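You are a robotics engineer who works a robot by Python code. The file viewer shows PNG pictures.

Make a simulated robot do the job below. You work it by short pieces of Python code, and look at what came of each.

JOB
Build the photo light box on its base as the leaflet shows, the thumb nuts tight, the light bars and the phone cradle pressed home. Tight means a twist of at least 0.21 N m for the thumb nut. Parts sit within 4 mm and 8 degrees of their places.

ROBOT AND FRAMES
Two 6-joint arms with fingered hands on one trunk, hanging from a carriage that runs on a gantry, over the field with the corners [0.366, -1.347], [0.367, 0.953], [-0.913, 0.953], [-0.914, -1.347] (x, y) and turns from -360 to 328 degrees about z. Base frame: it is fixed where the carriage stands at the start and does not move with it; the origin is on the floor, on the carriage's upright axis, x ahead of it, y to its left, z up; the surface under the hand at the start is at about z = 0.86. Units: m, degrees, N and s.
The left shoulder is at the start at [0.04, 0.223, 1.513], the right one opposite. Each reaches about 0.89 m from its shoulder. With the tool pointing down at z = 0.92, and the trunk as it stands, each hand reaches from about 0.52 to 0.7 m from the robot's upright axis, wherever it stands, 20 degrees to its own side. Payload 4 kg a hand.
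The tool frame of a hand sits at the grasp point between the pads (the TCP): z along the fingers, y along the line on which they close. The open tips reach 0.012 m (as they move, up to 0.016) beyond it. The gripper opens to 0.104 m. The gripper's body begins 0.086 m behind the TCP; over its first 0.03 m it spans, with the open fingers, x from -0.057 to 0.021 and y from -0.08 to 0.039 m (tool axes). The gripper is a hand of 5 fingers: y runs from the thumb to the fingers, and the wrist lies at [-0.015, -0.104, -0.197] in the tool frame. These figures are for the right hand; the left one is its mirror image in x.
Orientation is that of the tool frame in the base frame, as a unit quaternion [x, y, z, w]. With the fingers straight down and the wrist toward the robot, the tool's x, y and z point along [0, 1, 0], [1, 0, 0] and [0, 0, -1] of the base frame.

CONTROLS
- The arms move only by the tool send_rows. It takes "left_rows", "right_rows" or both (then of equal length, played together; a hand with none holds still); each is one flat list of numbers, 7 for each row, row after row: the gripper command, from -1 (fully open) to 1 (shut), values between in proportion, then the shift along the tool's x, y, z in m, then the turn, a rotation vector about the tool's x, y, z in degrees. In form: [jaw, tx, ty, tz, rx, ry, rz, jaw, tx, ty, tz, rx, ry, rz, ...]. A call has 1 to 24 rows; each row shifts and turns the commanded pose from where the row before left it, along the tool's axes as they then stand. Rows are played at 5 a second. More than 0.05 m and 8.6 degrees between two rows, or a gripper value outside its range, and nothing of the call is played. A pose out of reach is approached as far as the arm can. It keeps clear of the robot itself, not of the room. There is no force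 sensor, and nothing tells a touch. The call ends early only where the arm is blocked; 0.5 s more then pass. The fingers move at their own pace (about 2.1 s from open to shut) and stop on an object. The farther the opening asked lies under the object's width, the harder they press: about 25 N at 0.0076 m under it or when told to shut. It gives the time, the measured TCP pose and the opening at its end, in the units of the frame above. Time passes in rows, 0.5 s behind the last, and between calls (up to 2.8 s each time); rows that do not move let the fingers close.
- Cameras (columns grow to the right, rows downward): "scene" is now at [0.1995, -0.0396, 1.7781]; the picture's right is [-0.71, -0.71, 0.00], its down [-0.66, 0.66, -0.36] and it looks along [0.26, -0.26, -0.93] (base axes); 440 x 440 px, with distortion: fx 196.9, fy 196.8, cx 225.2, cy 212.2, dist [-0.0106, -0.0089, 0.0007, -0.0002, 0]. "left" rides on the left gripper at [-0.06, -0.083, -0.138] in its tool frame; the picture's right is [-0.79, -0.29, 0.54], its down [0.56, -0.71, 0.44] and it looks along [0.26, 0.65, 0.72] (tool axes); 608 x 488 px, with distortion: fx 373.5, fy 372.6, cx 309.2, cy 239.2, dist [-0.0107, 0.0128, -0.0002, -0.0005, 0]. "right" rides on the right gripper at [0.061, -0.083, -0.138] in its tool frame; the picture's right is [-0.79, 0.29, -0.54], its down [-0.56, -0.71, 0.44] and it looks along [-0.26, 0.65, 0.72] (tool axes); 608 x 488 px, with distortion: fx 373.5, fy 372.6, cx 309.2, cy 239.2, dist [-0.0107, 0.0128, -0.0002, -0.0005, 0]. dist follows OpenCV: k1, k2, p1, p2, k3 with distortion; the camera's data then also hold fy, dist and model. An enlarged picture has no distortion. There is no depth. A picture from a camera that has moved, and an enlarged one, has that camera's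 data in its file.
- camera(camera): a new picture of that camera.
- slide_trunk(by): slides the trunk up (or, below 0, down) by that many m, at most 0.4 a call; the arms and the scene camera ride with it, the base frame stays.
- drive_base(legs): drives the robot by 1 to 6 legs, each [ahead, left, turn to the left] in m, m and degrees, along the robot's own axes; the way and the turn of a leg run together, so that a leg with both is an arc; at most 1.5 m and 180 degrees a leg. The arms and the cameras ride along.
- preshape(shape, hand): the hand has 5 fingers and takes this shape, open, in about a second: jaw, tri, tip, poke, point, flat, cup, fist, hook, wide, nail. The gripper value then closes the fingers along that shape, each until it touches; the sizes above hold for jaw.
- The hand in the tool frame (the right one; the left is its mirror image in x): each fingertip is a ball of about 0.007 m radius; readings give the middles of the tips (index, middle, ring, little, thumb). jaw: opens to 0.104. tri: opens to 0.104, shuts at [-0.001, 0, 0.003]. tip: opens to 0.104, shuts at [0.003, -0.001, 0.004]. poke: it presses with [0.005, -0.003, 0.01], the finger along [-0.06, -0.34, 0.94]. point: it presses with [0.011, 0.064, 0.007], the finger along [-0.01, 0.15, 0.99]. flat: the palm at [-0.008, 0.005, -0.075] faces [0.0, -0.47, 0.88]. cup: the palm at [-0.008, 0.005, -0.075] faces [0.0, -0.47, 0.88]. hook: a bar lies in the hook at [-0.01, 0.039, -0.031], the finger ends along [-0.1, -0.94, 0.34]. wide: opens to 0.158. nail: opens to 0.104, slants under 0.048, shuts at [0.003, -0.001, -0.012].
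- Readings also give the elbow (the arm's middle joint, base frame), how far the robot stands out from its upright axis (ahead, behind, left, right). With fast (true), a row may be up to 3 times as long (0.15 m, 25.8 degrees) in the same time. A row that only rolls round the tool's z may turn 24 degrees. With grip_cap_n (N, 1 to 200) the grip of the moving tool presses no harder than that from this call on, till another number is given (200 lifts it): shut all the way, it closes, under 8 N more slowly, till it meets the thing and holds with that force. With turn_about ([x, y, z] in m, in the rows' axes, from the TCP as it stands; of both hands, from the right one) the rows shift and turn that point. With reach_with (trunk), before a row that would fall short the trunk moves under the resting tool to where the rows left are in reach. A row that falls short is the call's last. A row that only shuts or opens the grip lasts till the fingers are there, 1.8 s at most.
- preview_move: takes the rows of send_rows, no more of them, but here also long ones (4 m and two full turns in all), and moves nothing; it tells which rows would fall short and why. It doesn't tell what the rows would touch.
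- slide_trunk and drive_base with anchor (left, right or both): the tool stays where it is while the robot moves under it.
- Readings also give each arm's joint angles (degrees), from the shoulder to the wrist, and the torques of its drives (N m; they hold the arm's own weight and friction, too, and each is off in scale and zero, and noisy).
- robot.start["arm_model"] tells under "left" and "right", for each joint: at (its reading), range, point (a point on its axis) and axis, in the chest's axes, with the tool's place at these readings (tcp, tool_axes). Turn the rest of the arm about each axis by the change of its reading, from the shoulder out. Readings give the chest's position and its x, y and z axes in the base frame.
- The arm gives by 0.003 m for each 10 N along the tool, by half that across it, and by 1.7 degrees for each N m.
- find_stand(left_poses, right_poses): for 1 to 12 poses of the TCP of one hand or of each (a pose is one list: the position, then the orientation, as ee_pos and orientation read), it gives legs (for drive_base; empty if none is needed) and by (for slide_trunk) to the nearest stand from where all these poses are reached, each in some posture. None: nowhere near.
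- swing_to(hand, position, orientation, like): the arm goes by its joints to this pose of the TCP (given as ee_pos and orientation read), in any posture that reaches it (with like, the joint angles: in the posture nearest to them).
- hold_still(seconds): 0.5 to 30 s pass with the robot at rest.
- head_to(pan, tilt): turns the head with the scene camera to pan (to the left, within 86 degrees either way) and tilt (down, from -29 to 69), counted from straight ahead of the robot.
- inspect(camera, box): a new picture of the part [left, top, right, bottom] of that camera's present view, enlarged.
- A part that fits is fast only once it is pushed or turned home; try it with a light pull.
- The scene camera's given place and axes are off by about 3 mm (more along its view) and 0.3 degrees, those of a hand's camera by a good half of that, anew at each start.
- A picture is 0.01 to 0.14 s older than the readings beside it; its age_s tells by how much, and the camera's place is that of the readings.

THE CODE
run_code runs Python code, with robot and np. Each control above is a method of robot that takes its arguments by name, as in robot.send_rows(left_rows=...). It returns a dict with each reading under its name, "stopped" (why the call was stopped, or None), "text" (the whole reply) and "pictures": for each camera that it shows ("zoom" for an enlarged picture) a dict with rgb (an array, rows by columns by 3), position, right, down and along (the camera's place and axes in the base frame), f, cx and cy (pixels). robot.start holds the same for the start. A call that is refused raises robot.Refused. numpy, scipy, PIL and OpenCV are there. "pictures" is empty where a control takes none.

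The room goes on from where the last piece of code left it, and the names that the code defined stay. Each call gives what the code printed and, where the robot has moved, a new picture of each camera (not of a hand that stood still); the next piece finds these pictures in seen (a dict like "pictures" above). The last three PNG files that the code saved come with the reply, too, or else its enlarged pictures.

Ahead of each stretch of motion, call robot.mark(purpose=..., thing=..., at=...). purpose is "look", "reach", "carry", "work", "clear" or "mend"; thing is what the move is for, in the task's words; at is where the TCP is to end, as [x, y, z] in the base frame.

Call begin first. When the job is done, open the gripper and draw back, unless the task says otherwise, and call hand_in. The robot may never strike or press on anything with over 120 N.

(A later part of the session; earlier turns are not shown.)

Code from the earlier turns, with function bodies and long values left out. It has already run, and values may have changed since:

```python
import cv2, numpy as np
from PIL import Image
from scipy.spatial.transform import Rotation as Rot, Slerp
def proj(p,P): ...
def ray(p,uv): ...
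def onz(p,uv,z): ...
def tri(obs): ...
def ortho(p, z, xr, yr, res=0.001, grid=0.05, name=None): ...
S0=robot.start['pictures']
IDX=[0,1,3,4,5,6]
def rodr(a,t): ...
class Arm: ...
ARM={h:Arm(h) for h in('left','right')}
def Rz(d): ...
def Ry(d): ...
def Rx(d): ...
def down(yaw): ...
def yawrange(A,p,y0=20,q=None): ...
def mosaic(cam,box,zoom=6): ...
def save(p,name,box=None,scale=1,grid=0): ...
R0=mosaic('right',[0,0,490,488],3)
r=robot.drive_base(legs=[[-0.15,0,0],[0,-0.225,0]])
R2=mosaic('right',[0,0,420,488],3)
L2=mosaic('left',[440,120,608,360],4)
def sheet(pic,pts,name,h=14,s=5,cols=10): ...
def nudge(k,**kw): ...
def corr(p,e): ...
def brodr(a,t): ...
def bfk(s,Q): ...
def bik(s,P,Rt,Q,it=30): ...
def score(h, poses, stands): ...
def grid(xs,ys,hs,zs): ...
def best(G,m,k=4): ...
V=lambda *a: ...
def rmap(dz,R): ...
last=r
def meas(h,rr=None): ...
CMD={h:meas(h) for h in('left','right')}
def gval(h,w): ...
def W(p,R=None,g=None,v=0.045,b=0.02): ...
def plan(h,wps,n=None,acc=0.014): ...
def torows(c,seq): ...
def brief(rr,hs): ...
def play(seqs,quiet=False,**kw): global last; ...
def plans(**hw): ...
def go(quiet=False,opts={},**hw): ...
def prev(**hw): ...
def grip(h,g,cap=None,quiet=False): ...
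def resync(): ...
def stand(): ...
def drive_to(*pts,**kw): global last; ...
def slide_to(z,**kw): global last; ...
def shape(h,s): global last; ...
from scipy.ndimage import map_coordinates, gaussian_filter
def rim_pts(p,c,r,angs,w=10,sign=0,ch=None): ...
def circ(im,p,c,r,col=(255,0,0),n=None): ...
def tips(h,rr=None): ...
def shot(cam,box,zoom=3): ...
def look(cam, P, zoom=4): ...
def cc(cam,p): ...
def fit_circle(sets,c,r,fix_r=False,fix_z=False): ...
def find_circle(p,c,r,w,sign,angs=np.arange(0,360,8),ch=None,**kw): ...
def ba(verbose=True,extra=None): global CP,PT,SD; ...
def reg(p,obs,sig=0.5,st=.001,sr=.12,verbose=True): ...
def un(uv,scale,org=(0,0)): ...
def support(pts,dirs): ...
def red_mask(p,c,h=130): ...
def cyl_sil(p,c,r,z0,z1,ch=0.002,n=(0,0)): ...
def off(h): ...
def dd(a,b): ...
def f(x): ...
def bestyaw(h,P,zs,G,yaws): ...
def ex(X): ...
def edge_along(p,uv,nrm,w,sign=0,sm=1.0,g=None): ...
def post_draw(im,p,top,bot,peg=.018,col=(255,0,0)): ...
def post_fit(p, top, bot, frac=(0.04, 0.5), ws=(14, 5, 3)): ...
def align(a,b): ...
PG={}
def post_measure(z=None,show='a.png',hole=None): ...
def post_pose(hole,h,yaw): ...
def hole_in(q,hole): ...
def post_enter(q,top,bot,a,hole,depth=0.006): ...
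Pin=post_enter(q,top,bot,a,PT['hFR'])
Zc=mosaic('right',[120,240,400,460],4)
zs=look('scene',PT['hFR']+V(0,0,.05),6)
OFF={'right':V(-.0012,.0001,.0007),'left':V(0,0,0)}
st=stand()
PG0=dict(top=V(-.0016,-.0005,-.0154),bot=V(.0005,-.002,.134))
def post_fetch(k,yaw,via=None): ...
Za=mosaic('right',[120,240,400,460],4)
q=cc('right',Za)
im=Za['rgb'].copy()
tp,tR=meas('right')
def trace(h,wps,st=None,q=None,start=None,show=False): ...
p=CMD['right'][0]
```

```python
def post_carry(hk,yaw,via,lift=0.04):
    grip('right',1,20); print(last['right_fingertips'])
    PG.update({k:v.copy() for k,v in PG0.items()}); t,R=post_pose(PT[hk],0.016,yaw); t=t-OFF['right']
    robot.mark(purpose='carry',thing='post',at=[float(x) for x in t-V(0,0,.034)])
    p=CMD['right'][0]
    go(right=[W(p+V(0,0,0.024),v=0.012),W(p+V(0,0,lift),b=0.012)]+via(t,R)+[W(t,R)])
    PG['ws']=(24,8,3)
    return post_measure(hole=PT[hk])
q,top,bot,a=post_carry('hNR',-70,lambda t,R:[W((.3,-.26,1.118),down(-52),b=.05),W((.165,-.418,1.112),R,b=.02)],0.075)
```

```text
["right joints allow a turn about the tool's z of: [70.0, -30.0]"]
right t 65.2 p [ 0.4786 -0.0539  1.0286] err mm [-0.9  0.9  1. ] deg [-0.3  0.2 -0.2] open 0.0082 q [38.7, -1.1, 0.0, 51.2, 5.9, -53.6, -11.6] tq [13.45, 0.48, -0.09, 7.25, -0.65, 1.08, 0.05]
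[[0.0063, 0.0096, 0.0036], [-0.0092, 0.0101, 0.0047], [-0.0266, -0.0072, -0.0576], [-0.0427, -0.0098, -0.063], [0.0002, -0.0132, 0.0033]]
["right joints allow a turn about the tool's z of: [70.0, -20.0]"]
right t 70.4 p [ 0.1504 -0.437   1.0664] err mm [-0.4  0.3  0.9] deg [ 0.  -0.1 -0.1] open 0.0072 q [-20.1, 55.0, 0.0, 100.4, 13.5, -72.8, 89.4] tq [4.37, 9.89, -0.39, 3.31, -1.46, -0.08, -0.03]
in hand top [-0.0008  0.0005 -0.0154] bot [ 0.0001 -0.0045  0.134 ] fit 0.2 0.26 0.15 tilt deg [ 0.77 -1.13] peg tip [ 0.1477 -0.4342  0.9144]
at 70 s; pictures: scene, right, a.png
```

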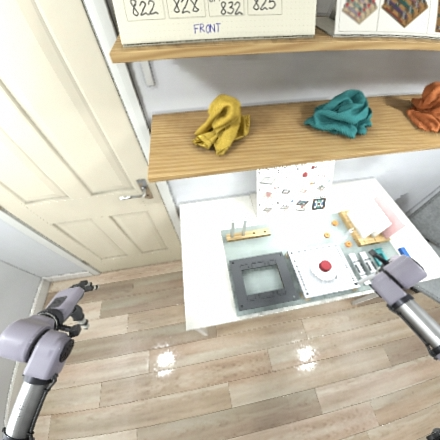

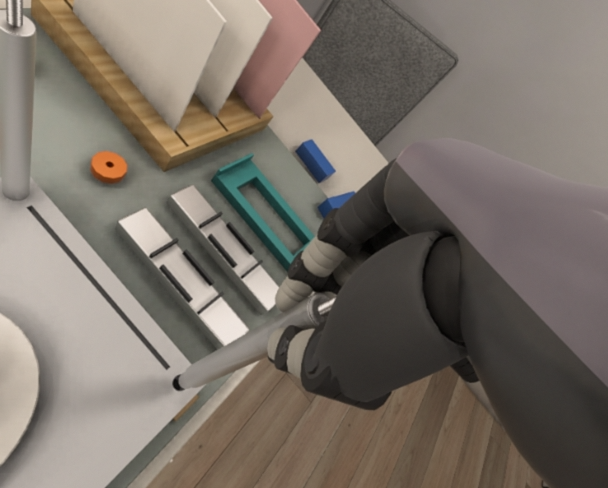

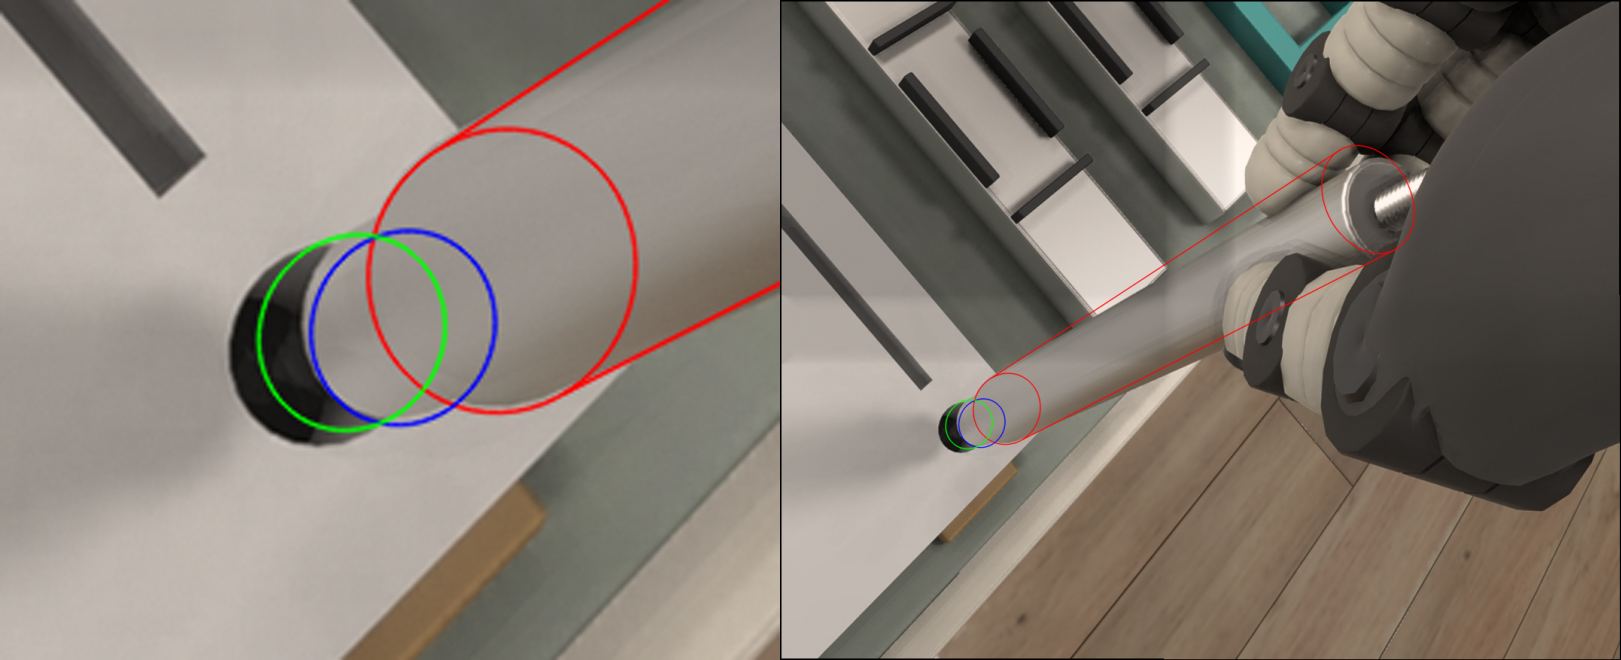

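```python
def grads(p,sm=1.0):
    g=np.stack([gaussian_filter(np.sqrt(p['rgb'][...,k].astype(float)+8)*16,sm) for k in range(3)])
    return np.gradient(g,axis=2),np.gradient(g,axis=1)
def escore(G,curves,cap=3.0):
    tot=0
    for uv,w in curves:
        t=np.gradient(uv,axis=0); n=np.c_[t[:,1],-t[:,0]]; n/=np.linalg.norm(n,axis=1)[:,None]
        d=np.array([map_coordinates(G[0][k],[uv[:,1],uv[:,0]],order=1)*n[:,0]+map_coordinates(G[1][k],[uv[:,1],uv[:,0]],order=1)*n[:,1] for k in range(3)])
        tot+=w*np.mean(np.log1p(np.linalg.norm(d,axis=0)/cap))
    return tot
def arc3(c,r,e1,e2,a0,a1,n=24):
    th=np.radians(np.linspace(a0,a1,n)); return c+r*(np.cos(th)[:,None]*e1+np.sin(th)[:,None]*e2)
def hough(f,rng,step):
    b=np.zeros(2)
    for r_,s_ in((rng,step),(step*1.2,step/4)):
        g=np.arange(-r_,r_+1e-9,s_); sc=[(f(b+V(x,y)),x,y) for x in g for y in g]; m=max(sc); b=b+V(m[1],m[2])
    return b,m[0]
from scipy.optimize import minimize
def post_measure(z=None,show='a.png',hole=None,rng=.006):
    z=z or mosaic('right',[120,240,400,460],4); q=cc('right',z); tp,tR=meas('right'); G=grads(q)
    top=tp+tR@PG['top']; bot=tp+tR@PG['bot']; a=(top-bot)/np.linalg.norm(top-bot)
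    n=np.cross(a,bot-q['position']); n/=np.linalg.norm(n); e=np.cross(n,a); e*=np.sign(e@(q['position']-bot))
    def ft(d):
        c=top+V(*d,0); return escore(G,[(proj(q,arc3(c,.0073,e,n,-70,70)),1),(proj(q,arc3(c-a*.0007,.008,e,n,-70,70)),1),(proj(q,arc3(c,.0029,e,n,-80,80)),1)])
    d,s1=hough(ft,.0024,.0002); top=top+V(*d,0)
    def fb(d):
        c=bot+V(*d,0); aa=(top-c)/np.linalg.norm(top-c); L=c+np.linspace(.02,.5,24)[:,None]*(top-c)
        return escore(G,[(proj(q,L+.008*n),1),(proj(q,L-.008*n),1),(proj(q,arc3(c+aa*.0003,.008,e,n,-75,75)),1),(proj(q,arc3(c-aa*.0185,.0057,e,n,-75,75)),.7)])
    d,s2=hough(fb,rng,.0003); bot=bot+V(*d,0)
    PG['top']=tR.T@(top-tp); PG['bot']=tR.T@(bot-tp); a=(top-bot)/np.linalg.norm(top-bot)
    print('in hand top',PG['top'],'bot',PG['bot'],'score',round(s1,2),round(s2,2),'tilt deg',np.degrees(a[:2]).round(2),'peg tip',bot-a*.018)
    im=z['rgb'].copy(); post_draw(im,q,top,bot,.0185)
    if hole is not None:
        def fh(d): return escore(G,[(proj(q,arc3(hole+V(*d,0),.00605,V(e[0],e[1],0),V(n[0],n[1],0),-95,95,40)),1)],10)
        d,s3=hough(fh,.004,.0003); PG['hole']=hole+V(*d,0); print('hole seen, off the model by mm',d*1000,round(s3,2))
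        circ(im,q,PG['hole'],.00605,(0,255,0),(0,0,1))
    u,v=proj(q,bot-a*.02); 
    A=cv2.resize(im[int(v)-110:int(v)+110,max(0,int(u)-130):int(u)+130],None,fx=3,fy=3,interpolation=cv2.INTER_CUBIC); B=cv2.resize(im,None,fx=660/im.shape[0],fy=660/im.shape[0],interpolation=cv2.INTER_AREA)
    Image.fromarray(np.hstack([A,B[:660]])).save(show)
    return q,top,bot,a
def post_enter(q,top,bot,a,depth=0.006):
    hs=PG['hole']; tp,tR=meas('right'); Ra=align(a,V(0,0,1)); tip=bot-a*.018
    d=hs-(tp+Ra@(tip-tp)); print('move',d)
    p=CMD['right'][0]+d; R=Ra@CMD['right'][1]
    go(right=[W(p+V(0,0,0.005),R,v=0.008,b=0.002),W(p-V(0,0,depth),v=0.003)])
    return p
PG.update({k:v.copy() for k,v in PG0.items()})
q,top,bot,a=post_measure(hole=PT['hNR'])
```

```text
in hand top [-0.0047  0.0007 -0.0154] bot [ 0.0003 -0.0042  0.134 ] score 4.75 6.14 tilt deg [-0.72 -1.66] peg tip [ 0.1484 -0.4342  0.9144]
hole seen, off the model by mm [0.59 1.79] 1.83
at 70 s; pictures: a.png
```

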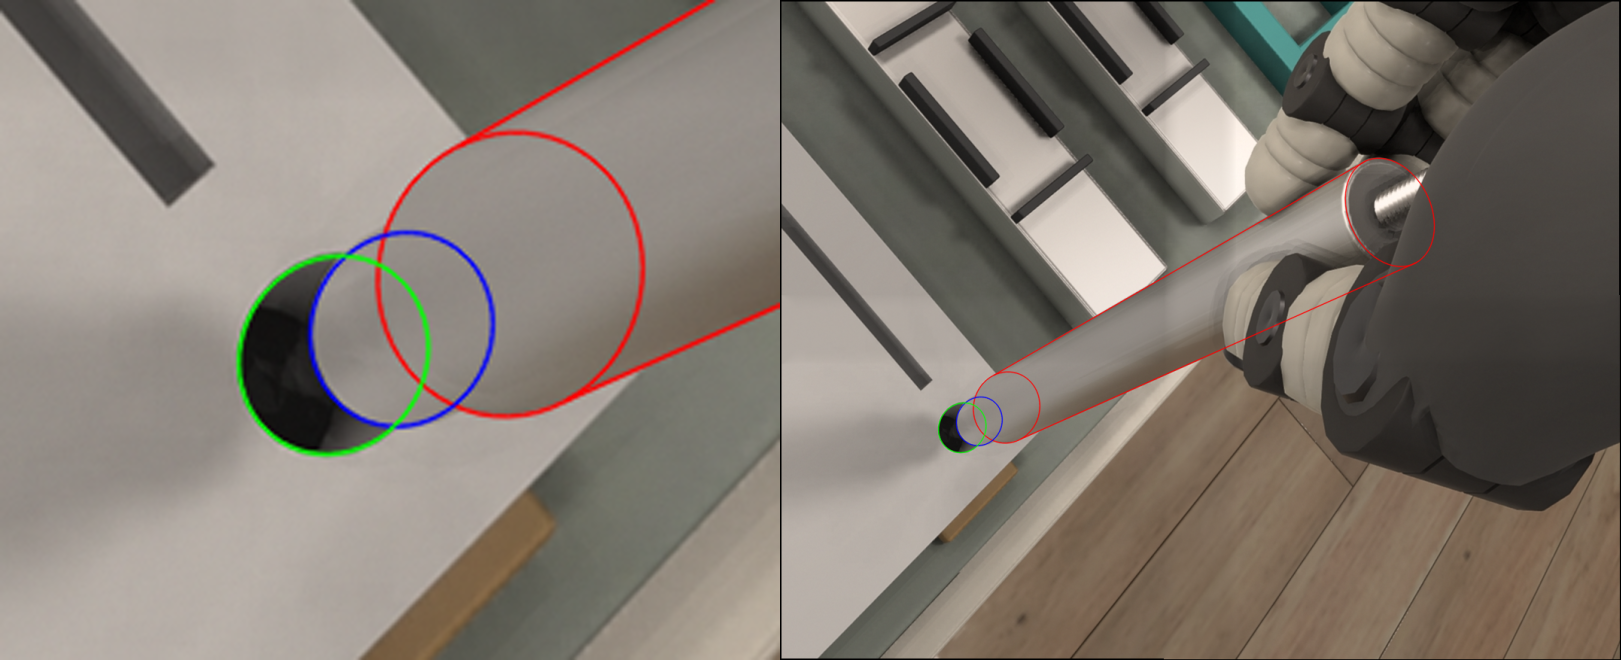

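```python
Pin=post_enter(q,top,bot,a)
Zc=mosaic('right',[120,240,400,460],4); save(Zc,'a.png',box=(100,150,900,700),scale=1.4)
```

```text
move [ 0.0022  0.0034 -0.0162]
["right joints allow a turn about the tool's z of: [90.0, -60.0]"]
right t 71.9 p [ 0.1529 -0.4338  1.0435] err mm [-0.1  0.1  0.2] deg [-0.1 -0.1 -0.1] open 0.0072 q [-15.6, 47.4, 0.0, 96.3, 6.6, -73.3, 84.1] tq [3.91, 9.41, -0.41, 4.48, -1.48, 0.21, 0.08]
at 72 s; pictures: scene, right, a.png
```

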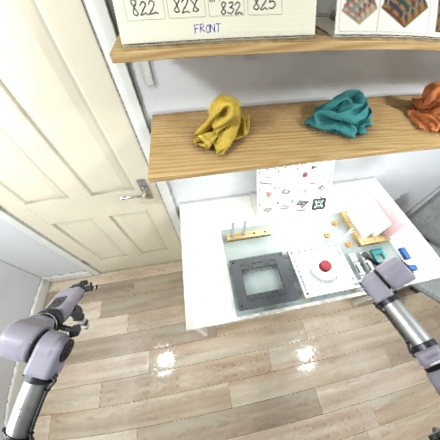

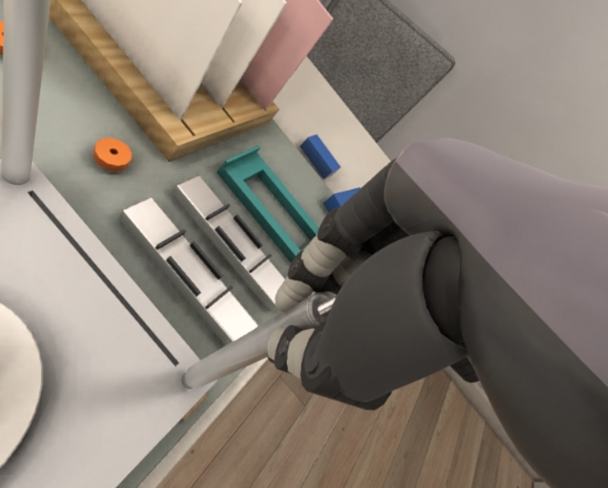

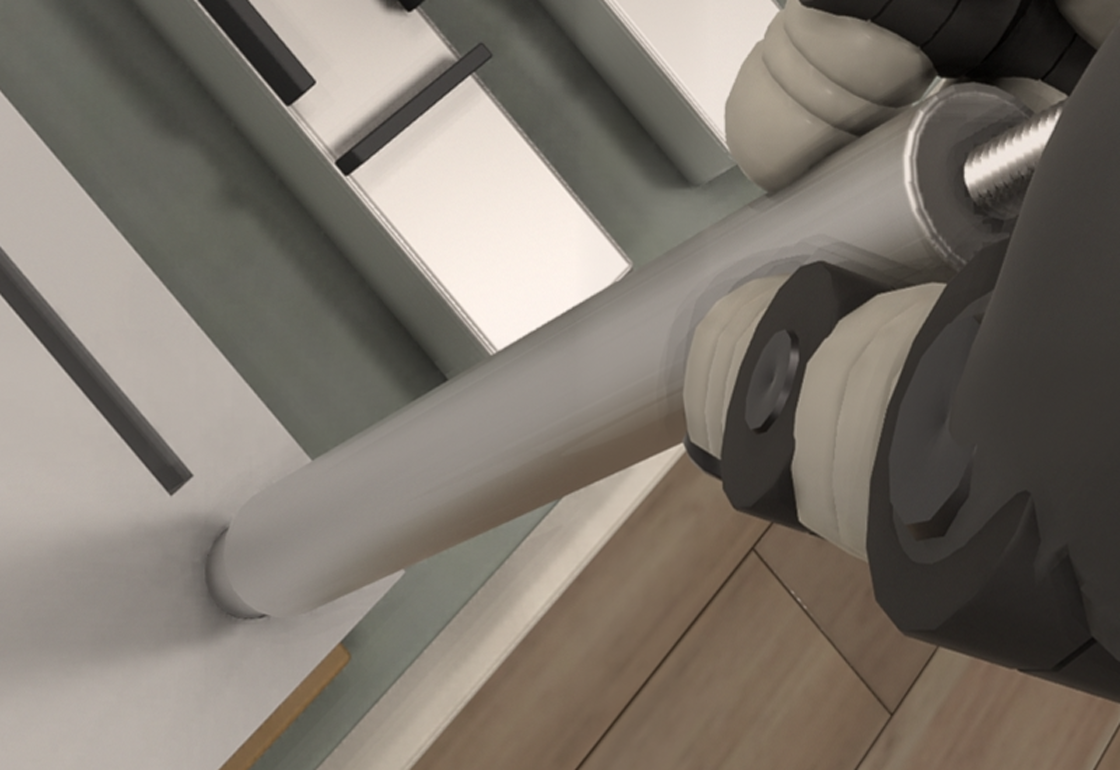

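```python
def push_force(h,tq0,rr=None):
    rr=rr or last; q=np.array(rr[h+'_joint angles'])[IDX]; J=ARM[h].jac(q)[:3]; d=(np.array(rr[h+'_joint torques'])-tq0)[IDX]
    w=1/V(.6,.6,.5,.12,.1,.08); return float((J[2]*w)@(d*w)/((J[2]*w)@(J[2]*w)))*-1
def post_seat():
    tq0=np.array(last['right_joint torques'])
    go(right=[W(Pin-V(0,0,0.0205),v=0.005)]); F=push_force('right',tq0); print('push N',round(F,1))
    save(mosaic('right',[120,240,400,460],4),'s.png',box=(100,150,900,700))
    return F
F=post_seat()
if 3<F<14 and meas('right')[0][2]<1.034:
    t=post_fetch('p2',15,[W((.3,-.24,1.10),down(-48),b=.05)])
    Za=mosaic('right',[120,240,400,460],4); q=cc('right',Za); im=Za['rgb'].copy(); tp,tR=meas('right')
    post_draw(im,q,tp+tR@V(-.0013,0,-.0151),tp+tR@V(-.0013,0,.1343)); save(im,'a.png')
```

```text
["right joints allow a turn about the tool's z of: [120.0, -60.0]"]
right t 73.0 p [ 0.1523 -0.434   1.032 ] err mm [-0.7 -0.1  3.2] deg [-0.1 -0.1 -0.1] open 0.0072 q [-14.4, 45.1, 0.0, 93.8, 4.6, -71.7, 82.9] tq [3.91, 8.59, -0.46, 4.09, -0.98, 0.16, -0.02]
push N 2.7
at 73 s; pictures: scene, right, s.png
```

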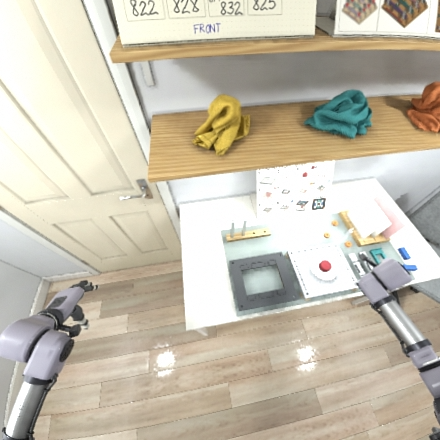

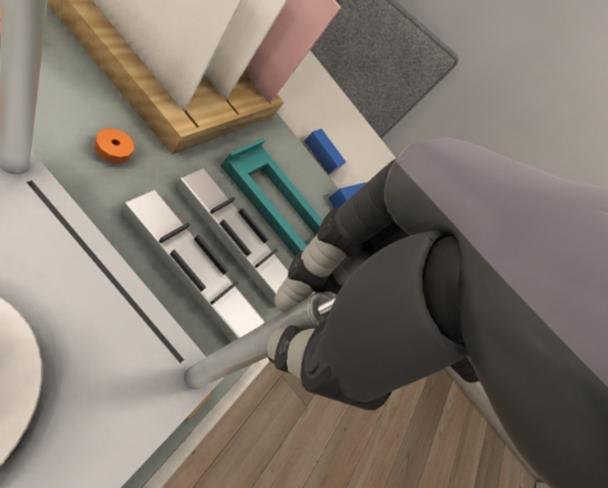

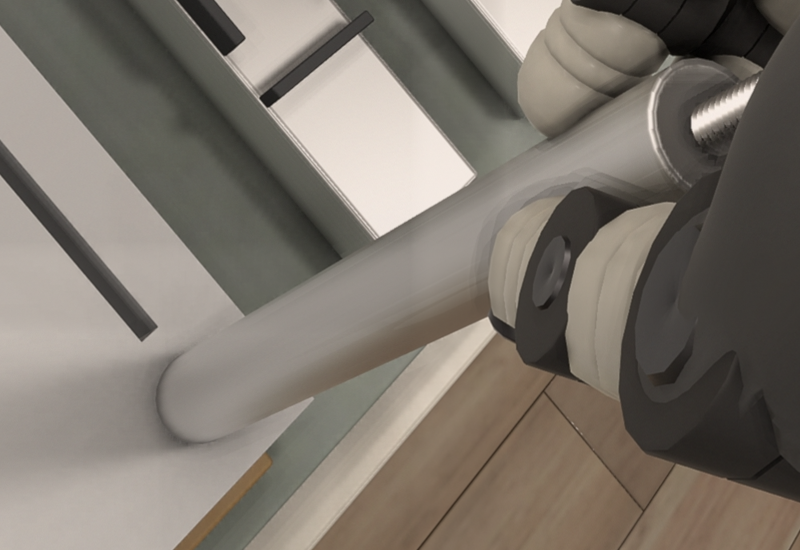

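```python
t=post_fetch('p2',15,[W((.3,-.24,1.10),down(-48),b=.05)])
Za=mosaic('right',[120,240,400,460],4); q=cc('right',Za); im=Za['rgb'].copy(); tp,tR=meas('right')
post_draw(im,q,tp+tR@V(-.0013,0,-.0151),tp+tR@V(-.0013,0,.1343)); save(im,'a.png')
p=CMD['right'][0]
for y in(-40,-55,-70):
    print(y,trace('right',[W(p+V(0,0,.045)),W((.3,-.10,1.078),down(y*.7)),W((.16,-.2,1.075),down(y)),W((.148,-.207,1.03))]))
```

```text
["right joints allow a turn about the tool's z of: [70.0, -30.0]"]
right t 79.5 p [0.4803 0.004  1.028 ] err mm [0.7 1.2 0.4] deg [0.2 0.1 0.1] open 0.0358 q [39.5, -5.8, 0.0, 49.8, 4.3, -53.4, -14.4] tq [13.83, -0.34, -0.2, 8.1, -0.64, 1.12, 0.01]
-40 {'n': 16, 'minm': np.float64(1.1), 'endm': np.float64(1.76), 'maxdq': np.float64(8.8), 'q': array([-20.,  16., 118., -13., -72.,  50.])}
-55 {'n': 17, 'minm': np.float64(0.99), 'endm': np.float64(1.92), 'maxdq': np.float64(7.4), 'q': array([-16.,  10., 115., -22., -79.,  60.])}
-70 {'n': 18, 'minm': np.float64(0.87), 'endm': np.float64(1.87), 'maxdq': np.float64(7.7), 'q': array([-11.,   6., 111., -29., -87.,  70.])}
at 80 s; pictures: scene, right, a.png
```

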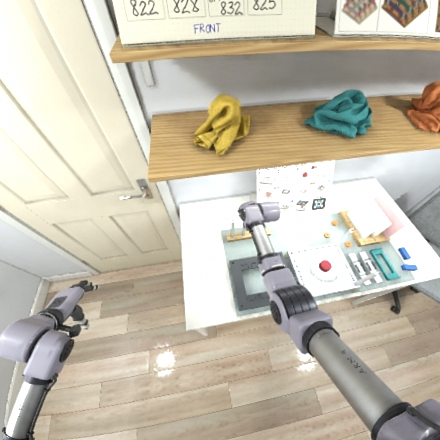

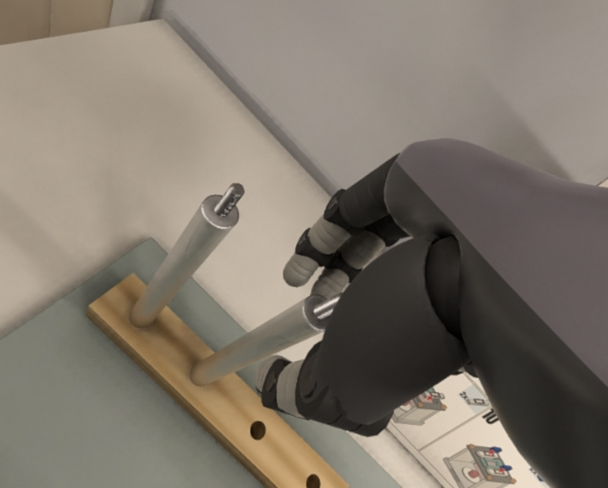

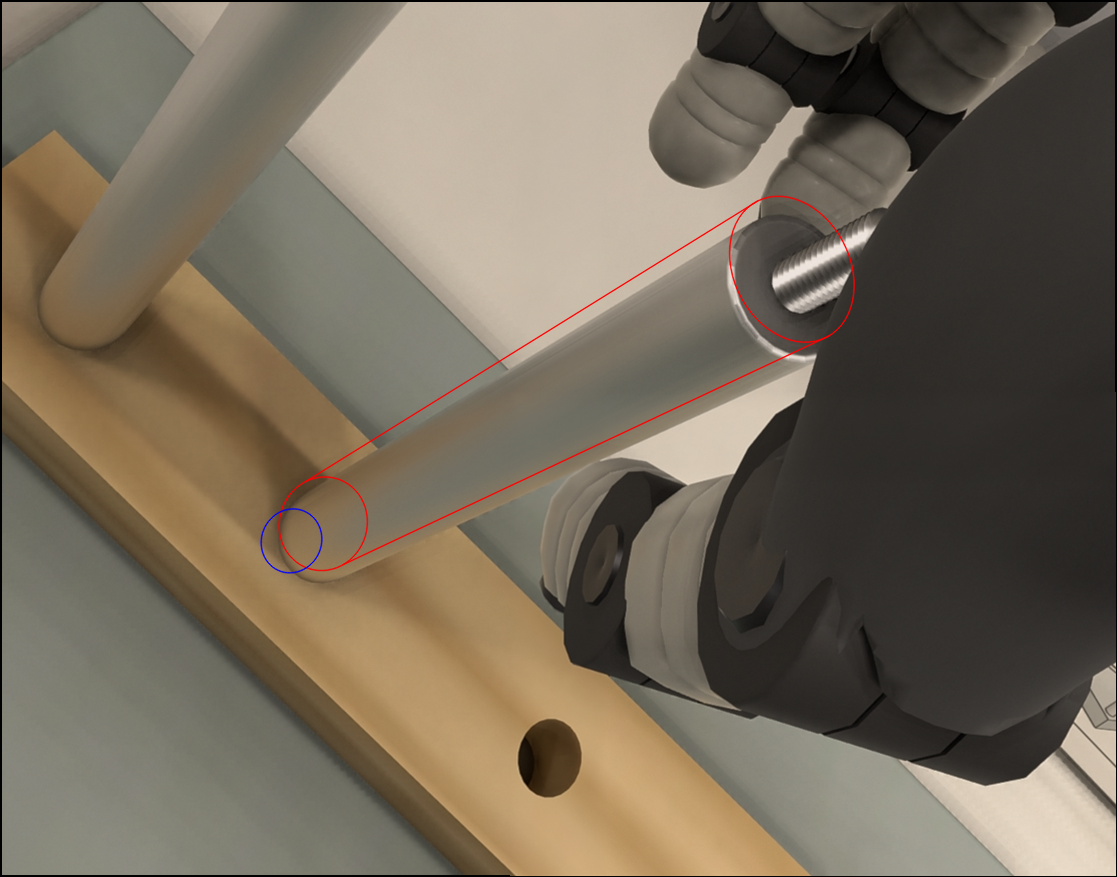

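```python
MS={'right':[],'left':[]}
def camB(p):
    B=np.array([p['right'],p['down'],p['along']]).T; U,_,Vt=np.linalg.svd(B); return U@Vt
MX=np.diag([-1,1,1.])
def add_mount(h,p,rr):
    tp,tR=meas(h,rr); t=tR.T@(p['position']-tp); B=tR.T@camB(p)
    if h=='left': t=MX@t; B=MX@B@MX
    if not any(np.allclose(t,s[0]) for s in MS['right']): MS['right'].append((t,B))
add_mount('right',R0,robot.start); add_mount('left',S0['left'],robot.start); add_mount('right',R2,r); add_mount('left',L2,r); add_mount('right',Za,last); add_mount('left',robot.camera(camera='left')['pictures']['left'],last)
def mount(h):
    t=np.mean([s[0] for s in MS['right']]+[V(.061,-.083,-.138)]*3,0); B=Rot.from_matrix([s[1] for s in MS['right']]).mean().as_matrix()
    return (t,B) if h=='right' else (MX@t,MX@B@MX)
print([s[0] for s in MS['right']],mount('right'))
def fuse(h,p,wc=1.5):
    add_mount(h,p,last); mt,mB=mount(h); tp,tR=meas(h); Rc=camB(p)@mB.T
    R=Rot.from_matrix([tR,Rc,CMD[h][1]]).mean([1,1,wc]).as_matrix()
    P=(tp+(p['position']-R@mt)+wc*(CMD[h][0]+OFF[h]))/(2+wc); B=R@mB
    q=dict(p); q.update(position=P+R@mt,right=B[:,0],down=B[:,1],along=B[:,2]); q=cc(h,q); q['tp']=P; q['tR']=R
    return q
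import inspect as _i
OFF['right']=V(-.0007,.0004,.0006)
def post_measure(z=None,show='a.png',hole=None,rng=.006):
    z=z or mosaic('right',[120,240,400,460],4); q=fuse('right',z); tp,tR=q['tp'],q['tR']; G=grads(q)
    top=tp+tR@PG['top']; bot=tp+tR@PG['bot']; a=(top-bot)/np.linalg.norm(top-bot)
    n=np.cross(a,bot-q['position']); n/=np.linalg.norm(n); e=np.cross(n,a); e*=np.sign(e@(q['position']-bot))
    def ft(d):
        c=top+V(*d,0); return escore(G,[(proj(q,arc3(c,.0073,e,n,-70,70)),1),(proj(q,arc3(c-a*.0007,.008,e,n,-70,70)),1),(proj(q,arc3(c,.0029,e,n,-80,80)),1)])
    d,s1=hough(ft,.0032,.0002); top=top+V(*d,0)
    def fb(d):
        c=bot+V(*d,0); aa=(top-c)/np.linalg.norm(top-c); L=c+np.linspace(.02,.5,24)[:,None]*(top-c)
        return escore(G,[(proj(q,L+.008*n),1),(proj(q,L-.008*n),1),(proj(q,arc3(c+aa*.0003,.008,e,n,-75,75)),1),(proj(q,arc3(c-aa*.0185,.0057,e,n,-75,75)),.7)])
    d,s2=hough(fb,rng,.0003); bot=bot+V(*d,0)
    PG['top']=tR.T@(top-tp); PG['bot']=tR.T@(bot-tp); a=(top-bot)/np.linalg.norm(top-bot)
    print('in hand top',PG['top'],'bot',PG['bot'],'score',round(s1,2),round(s2,2),'tilt deg',np.degrees(a[:2]).round(2),'peg tip',bot-a*.018)
    im=z['rgb'].copy(); post_draw(im,q,top,bot,.0185)
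    if hole is not None:
        def fh(d): return escore(G,[(proj(q,arc3(hole+V(*d,0),.00605,V(e[0],e[1],0),V(n[0],n[1],0),-95,95,40)),1)],10)
        d,s3=hough(fh,.003,.0003); PG['hole']=hole+V(*d,0); print('hole seen, off the model by mm',d*1000,round(s3,2))
        circ(im,q,PG['hole'],.00605,(0,255,0),(0,0,1))
    u,v=proj(q,bot-a*.02); 
    A=cv2.resize(im[int(v)-110:int(v)+110,max(0,int(u)-130):int(u)+130],None,fx=3,fy=3,interpolation=cv2.INTER_CUBIC); B=cv2.resize(im,None,fx=660/im.shape[0],fy=660/im.shape[0],interpolation=cv2.INTER_AREA)
    Image.fromarray(np.hstack([A,B[:660]])).save(show)
    return q,top,bot,a
def post_enter(q,top,bot,a,depth=0.006):
    hs=PG['hole']; tp=q['tp']; Ra=align(a,V(0,0,1)); tip=bot-a*.018
    d=hs-(tp+Ra@(tip-tp)); print('move',d)
    p=CMD['right'][0]+d; R=Ra@CMD['right'][1]
    go(right=[W(p+V(0,0,0.005),R,v=0.008,b=0.002),W(p-V(0,0,depth),v=0.003)])
    return p
PG0=dict(top=V(-.0025,0,-.0154),bot=V(.0015,-.003,.134))
go(right=[W(CMD['right'][0]+V(-.001,-.0005,0),g=gval('right',.028))],quiet=True)
q,top,bot,a=post_carry('hNL',-45,lambda t,R:[W((.3,-.10,1.08),down(-30),b=.05),W((.16,-.199,1.078),R,b=.01)],0.048)
```

```text
[array([ 0.0609, -0.0852, -0.1387]), array([ 0.0607, -0.0827, -0.137 ]), array([ 0.0619, -0.0841, -0.138 ]), array([ 0.062 , -0.0838, -0.1382]), array([ 0.0611, -0.0844, -0.1385]), array([ 0.0578, -0.084 , -0.1398])] (array([ 0.0608, -0.0837, -0.1382]), array([[-0.7884, -0.5583, -0.2584],
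       [ 0.2879, -0.706 ,  0.647 ],
       [-0.5437,  0.4357,  0.7174]]))
["right joints allow a turn about the tool's z of: [70.0, -30.0]"]
right t 81.7 p [0.4776 0.0017 1.0279] err mm [-1.  -0.6  0.3] deg [0.1 0.2 0.1] open 0.0091 q [39.1, -5.7, 0.0, 50.3, 4.3, -53.6, -14.4] tq [14.1, -0.77, -0.35, 8.02, -0.69, 1.1, 0.05]
[[0.0059, 0.0121, 0.0043], [-0.0103, 0.0115, 0.0031], [-0.0273, -0.0067, -0.0605], [-0.0418, -0.0094, -0.066], [-0.0006, -0.0113, 0.0026]]
["right joints allow a turn about the tool's z of: [60.0, -160.0]"]
right t 85.4 p [ 0.1498 -0.2048  1.0661] err mm [-0.9  1.3  0.5] deg [ 0.   0.3 -0.1] open 0.0078 q [-16.6, 13.2, 0.0, 121.7, -17.3, -81.2, 50.0] tq [3.4, 3.29, -0.33, 7.16, -1.39, 0.72, -0.05]
in hand top [-0.0026  0.0021 -0.0154] bot [-0.0017 -0.003   0.1341] score 4.94 6.45 tilt deg [1.57 0.2 ] peg tip [ 0.145  -0.2087  0.9142]
hole seen, off the model by mm [0.165 1.14 ] 1.81
at 85 s; pictures: scene, right, a.png
```

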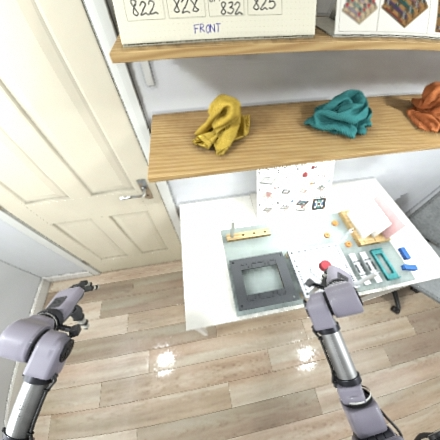

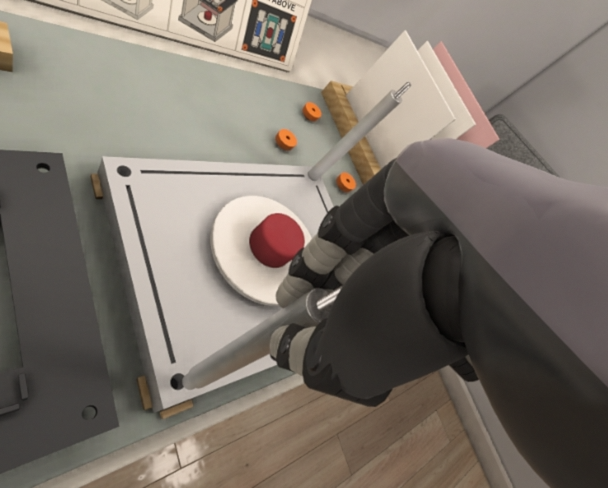

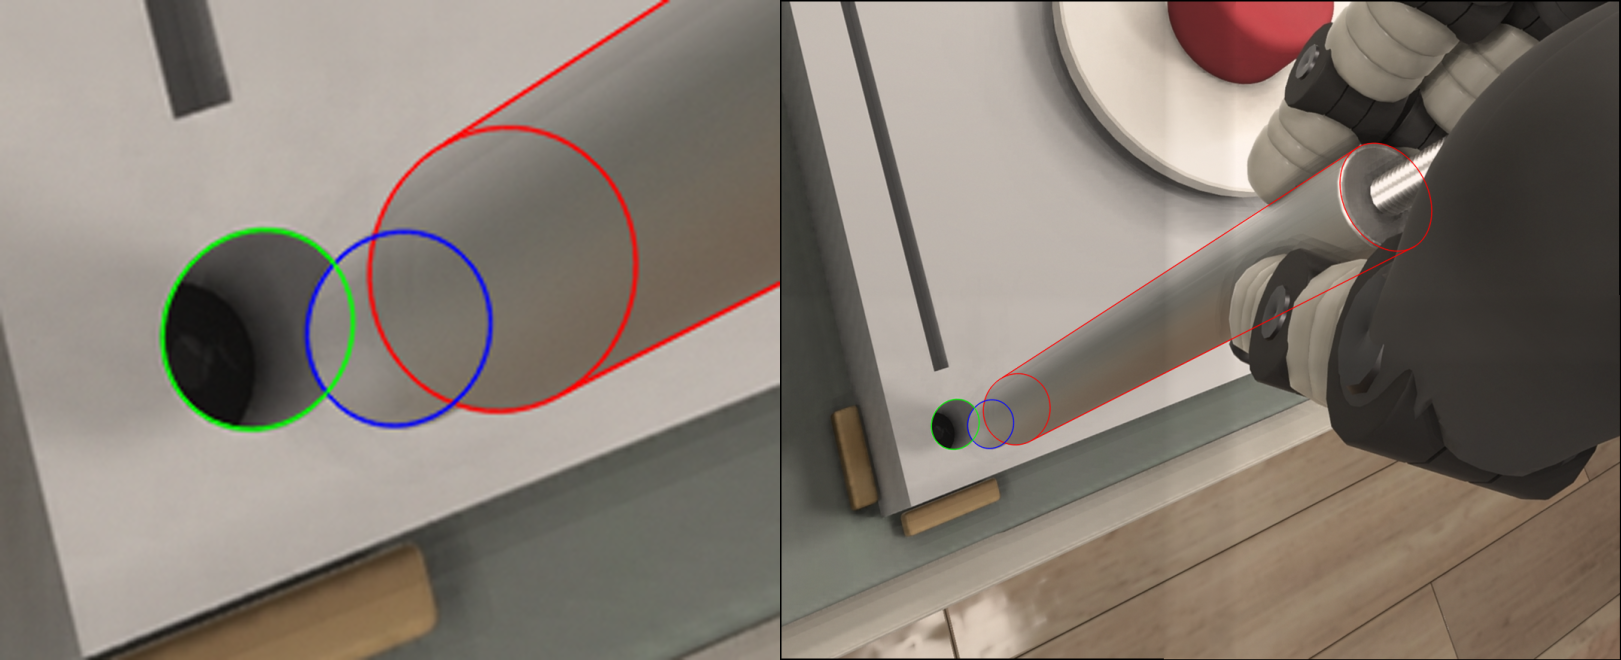

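```python
tq0=np.array(last['right_joint torques'])
Pin=post_enter(q,top,bot,a); F=push_force('right',tq0); print('entry N',round(F,1))
if F<3 and off('right')[2]<0.003: F=post_seat()
```

```text
move [-0.0007  0.0023 -0.016 ]
["right joints allow a turn about the tool's z of: [70.0, -160.0]"]
right t 87.1 p [ 0.1499 -0.203   1.0448] err mm [-0.2  0.8  1.2] deg [-0.1  0.  -0.1] open 0.0078 q [-18.4, 11.8, 0.0, 118.6, -19.3, -75.0, 52.1] tq [2.68, 2.69, -0.38, 7.45, -1.38, 0.91, 0.07]
entry N -0.4
["right joints allow a turn about the tool's z of: [70.0, -160.0]"]
right t 87.9 p [ 0.1504 -0.2046  1.0312] err mm [ 0.3 -0.8  2.1] deg [-0.2  0.  -0.1] open 0.0079 q [-18.6, 11.2, 0.0, 116.1, -20.1, -72.3, 52.8] tq [2.39, 2.3, -0.31, 6.37, -0.89, 0.52, -0.01]
push N 3.5
at 88 s; pictures: scene, right, s.png
```

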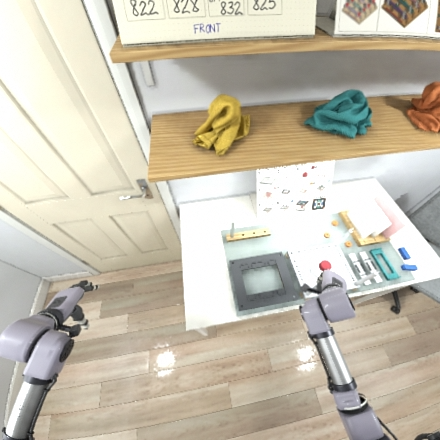

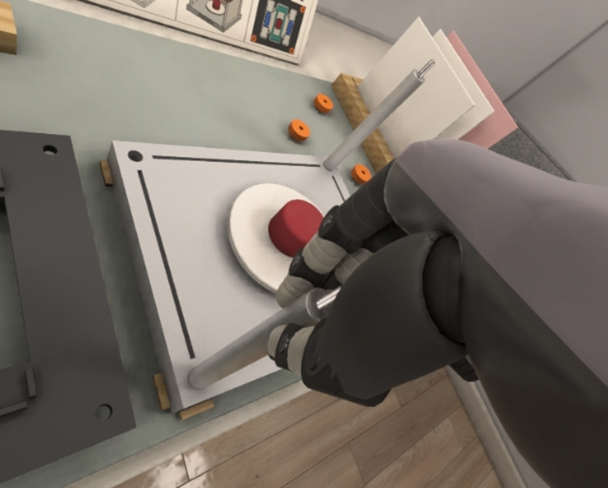

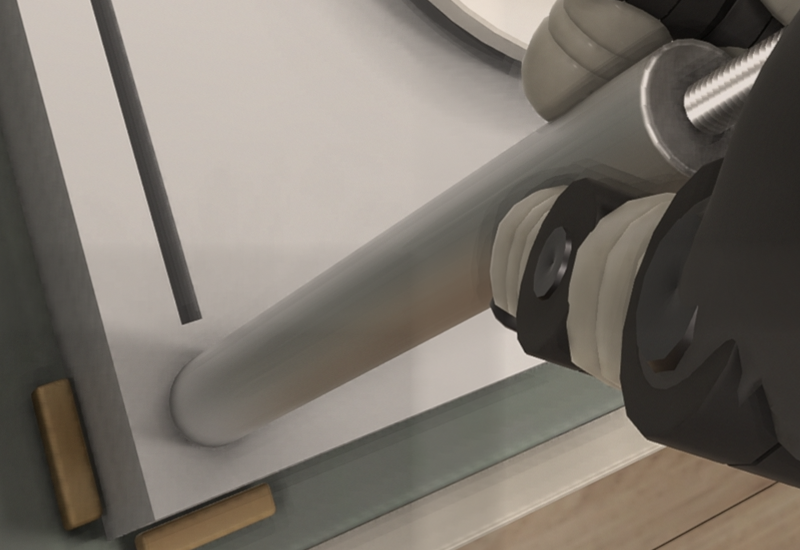

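```python
t=post_fetch('p1',20,[W((.3,-.09,1.10),down(-22),b=.05)])
Za=mosaic('right',[120,240,400,460],4); q=fuse('right',Za); im=Za['rgb'].copy(); tp,tR=q['tp'],q['tR']
post_draw(im,q,tp+tR@V(-.0013,0,-.0151),tp+tR@V(-.0013,0,.1343)); save(im,'b.png',scale=.7)
PG.update(top=V(-.0013,0,-.0151),bot=V(-.0013,0,.1343)); post_measure(Za,rng=.004)
if np.abs(PG['top'][:2]-V(-.0013,0)).max()<.0025:
    PG0=dict(top=V(-.0025,0.0005,-.0154),bot=V(.0005,-.003,.134))
    q,top,bot,a=post_carry('hFL',-5,lambda t,R:[W((.345,-.193,1.074),R,b=.01)],0.044)
```

```text
["right joints allow a turn about the tool's z of: [60.0, -30.0]"]
right t 93.5 p [0.4791 0.0593 1.0269] err mm [ 0.  -1.2 -0.8] deg [-0.3 -0.1 -0. ] open 0.0344 q [40.8, -10.7, 0.0, 46.6, 1.3, -52.0, -16.2] tq [13.74, -1.83, -0.37, 7.36, -0.69, 1.03, 0.04]
in hand top [-0.0019  0.0001 -0.0151] bot [-0.001   0.0004  0.1343] score 5.85 3.26 tilt deg [-0.   -0.21] peg tip [0.4794 0.0591 0.8754]
["right joints allow a turn about the tool's z of: [60.0, -30.0]"]
right t 95.0 p [0.4787 0.0596 1.0266] err mm [-0.4 -0.9 -1.1] deg [-0.3  0.  -0. ] open 0.0084 q [40.7, -10.7, 0.0, 46.7, 1.3, -52.0, -16.2] tq [14.13, -1.41, -0.44, 7.5, -0.66, 1.25, 0.0]
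[[0.0062, 0.0101, 0.0037], [-0.0103, 0.0074, 0.0041], [-0.0258, -0.0074, -0.0569], [-0.0425, -0.0104, -0.0646], [0.0004, -0.0138, 0.0022]]
["right joints allow a turn about the tool's z of: [150.0, -120.0]"]
right t 98.1 p [ 0.3389 -0.2051  1.0674] err mm [-0.1  0.1  1.8] deg [-0.4  0.2  0. ] open 0.0059 q [11.6, 18.2, 0.0, 94.8, 13.1, -68.3, 6.2] tq [9.35, 3.79, -0.47, 7.6, -0.99, 1.09, 0.0]
in hand top [-0.0029 -0.     -0.0154] bot [ 0.0003 -0.0043  0.134 ] score 5.46 5.07 tilt deg [0.43 0.05] peg tip [ 0.3367 -0.2073  0.9148]
hole seen, off the model by mm [0.54 0.99] 1.71
at 98 s; pictures: scene, right, b.png, a.png
```

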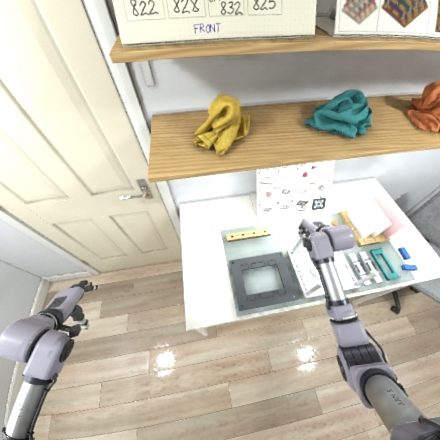

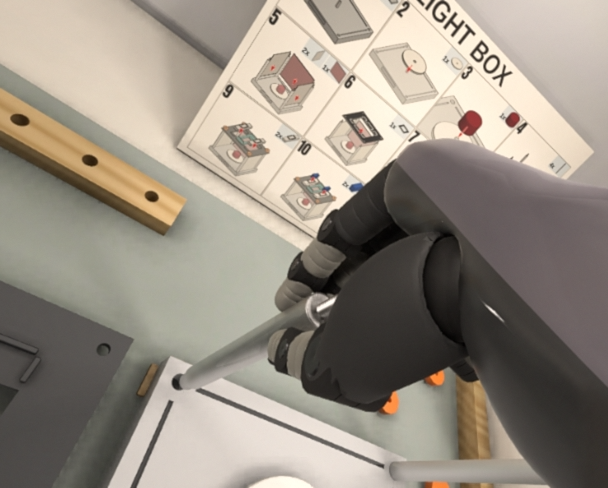

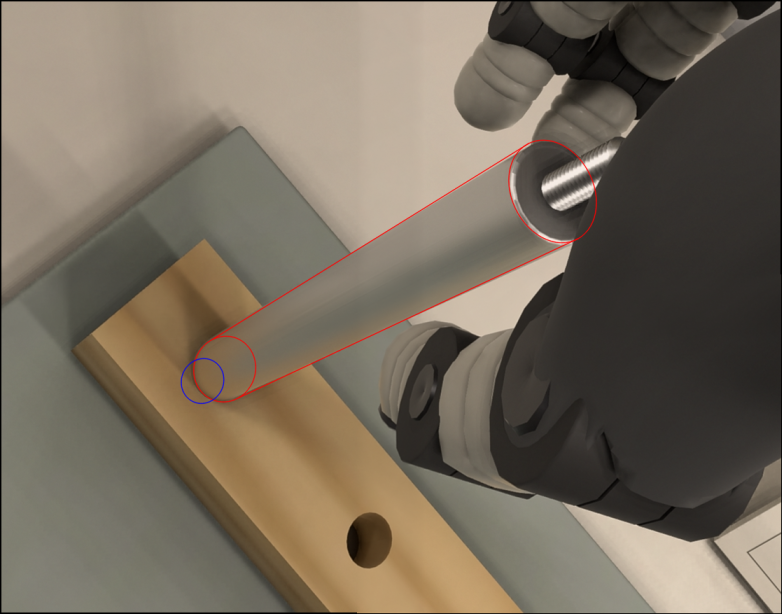

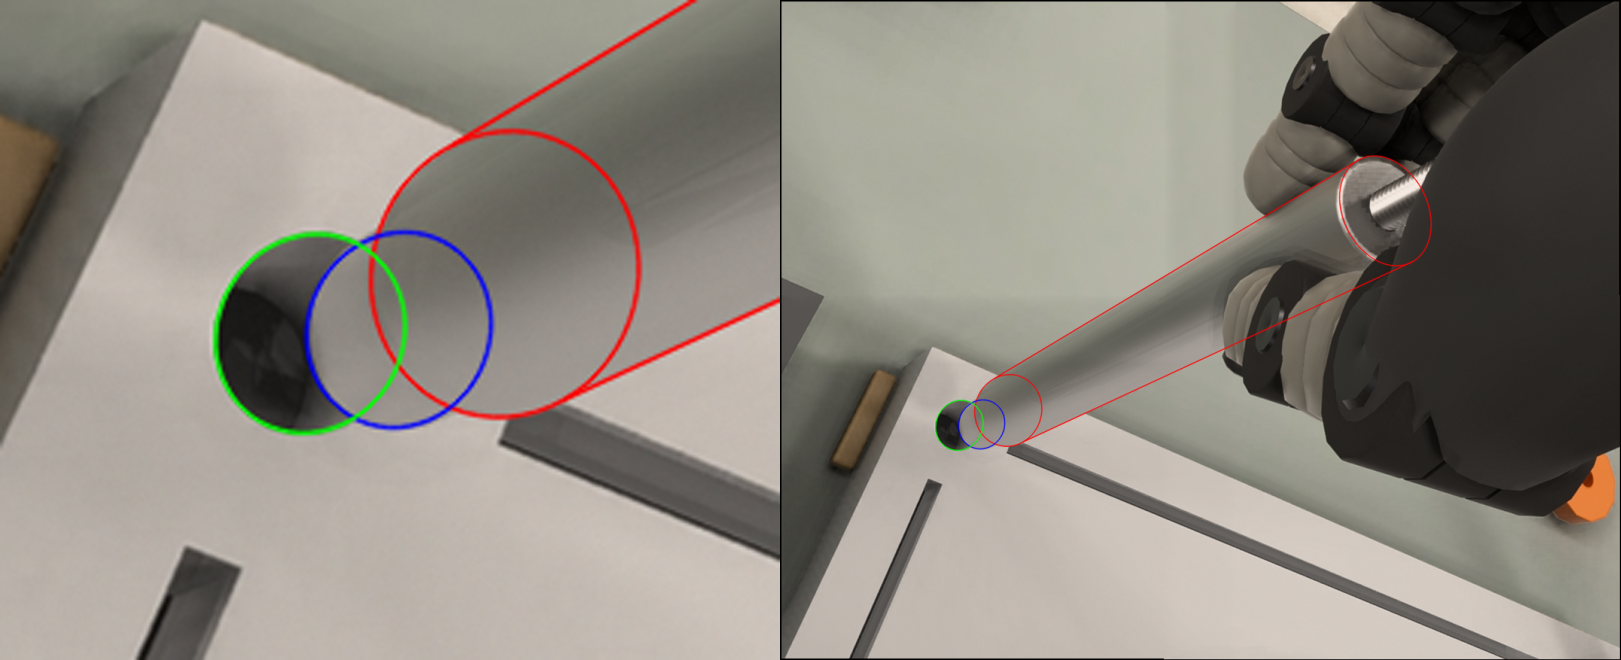

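```python
tq0=np.array(last['right_joint torques'])
Pin=post_enter(q,top,bot,a); F=push_force('right',tq0); print('entry N',round(F,1))
if F<3 and off('right')[2]<0.003: F=post_seat()
zb=PT['hFL'][2]
print('slot ends FL',onz(CP['R5'],[(96,214),(117,227),(251,215),(237,227)],zb))
print('slot ends FR',onz(CP['R0'],[(382,1235),(373,1248),(388,1325),(403,1331)],zb))
print('rack slot ends',onz(CP['R2'],[(429,641),(438,648),(594,747),(602,753),(745,844),(753,849)],0.897))
for k in('w1F','w1N','w2F','w2N','pkF','pkN'): print(k,PT[k],(SD[k]*1000).round(1))
save(R2,'a.png',box=(320,40,1130,940),scale=1.5,grid=50)
```

```text
move [ 0.0009  0.0011 -0.0166]
["right joints allow a turn about the tool's z of: [140.0, -110.0]"]
right t 99.6 p [ 0.3427 -0.2047  1.0503] err mm [ 2.7 -0.6  7.3] deg [-0.2 -0.3  0.1] open 0.0065 q [11.1, 17.3, 0.0, 91.9, 12.6, -64.1, 5.6] tq [5.67, 3.3, 0.01, 3.08, -0.19, -0.41, -0.11]
entry N 11.1
slot ends FL [[ 0.3241 -0.2052  0.8982]
 [ 0.3241 -0.2088  0.8982]
 [ 0.3401 -0.2213  0.8982]
 [ 0.3365 -0.2212  0.8982]]
slot ends FR [[ 0.3396 -0.4228  0.8982]
 [ 0.3363 -0.4226  0.8982]
 [ 0.3234 -0.4351  0.8982]
 [ 0.3235 -0.439   0.8982]]
rack slot ends [[ 0.3248 -0.5894  0.897 ]
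 [ 0.3243 -0.5929  0.897 ]
 [ 0.3243 -0.6503  0.897 ]
 [ 0.324  -0.6535  0.897 ]
 [ 0.3238 -0.7108  0.897 ]
 [ 0.3238 -0.7141  0.897 ]]
w1F [ 0.5018 -0.5914  1.0336] [1.6 1.4 1.9]
w1N [ 0.3434 -0.592   1.0335] [1.5 1.3 1.8]
w2F [ 0.502  -0.6517  1.0341] [1.7 1.5 2. ]
w2N [ 0.3436 -0.6523  1.0335] [1.6 1.4 1.9]
pkF [ 0.5224 -0.7117  1.0339] [1.8 1.7 2.1]
pkN [ 0.3241 -0.7134  1.0313] [1.9 3.4 4.4]
at 100 s; pictures: scene, right, a.png
```

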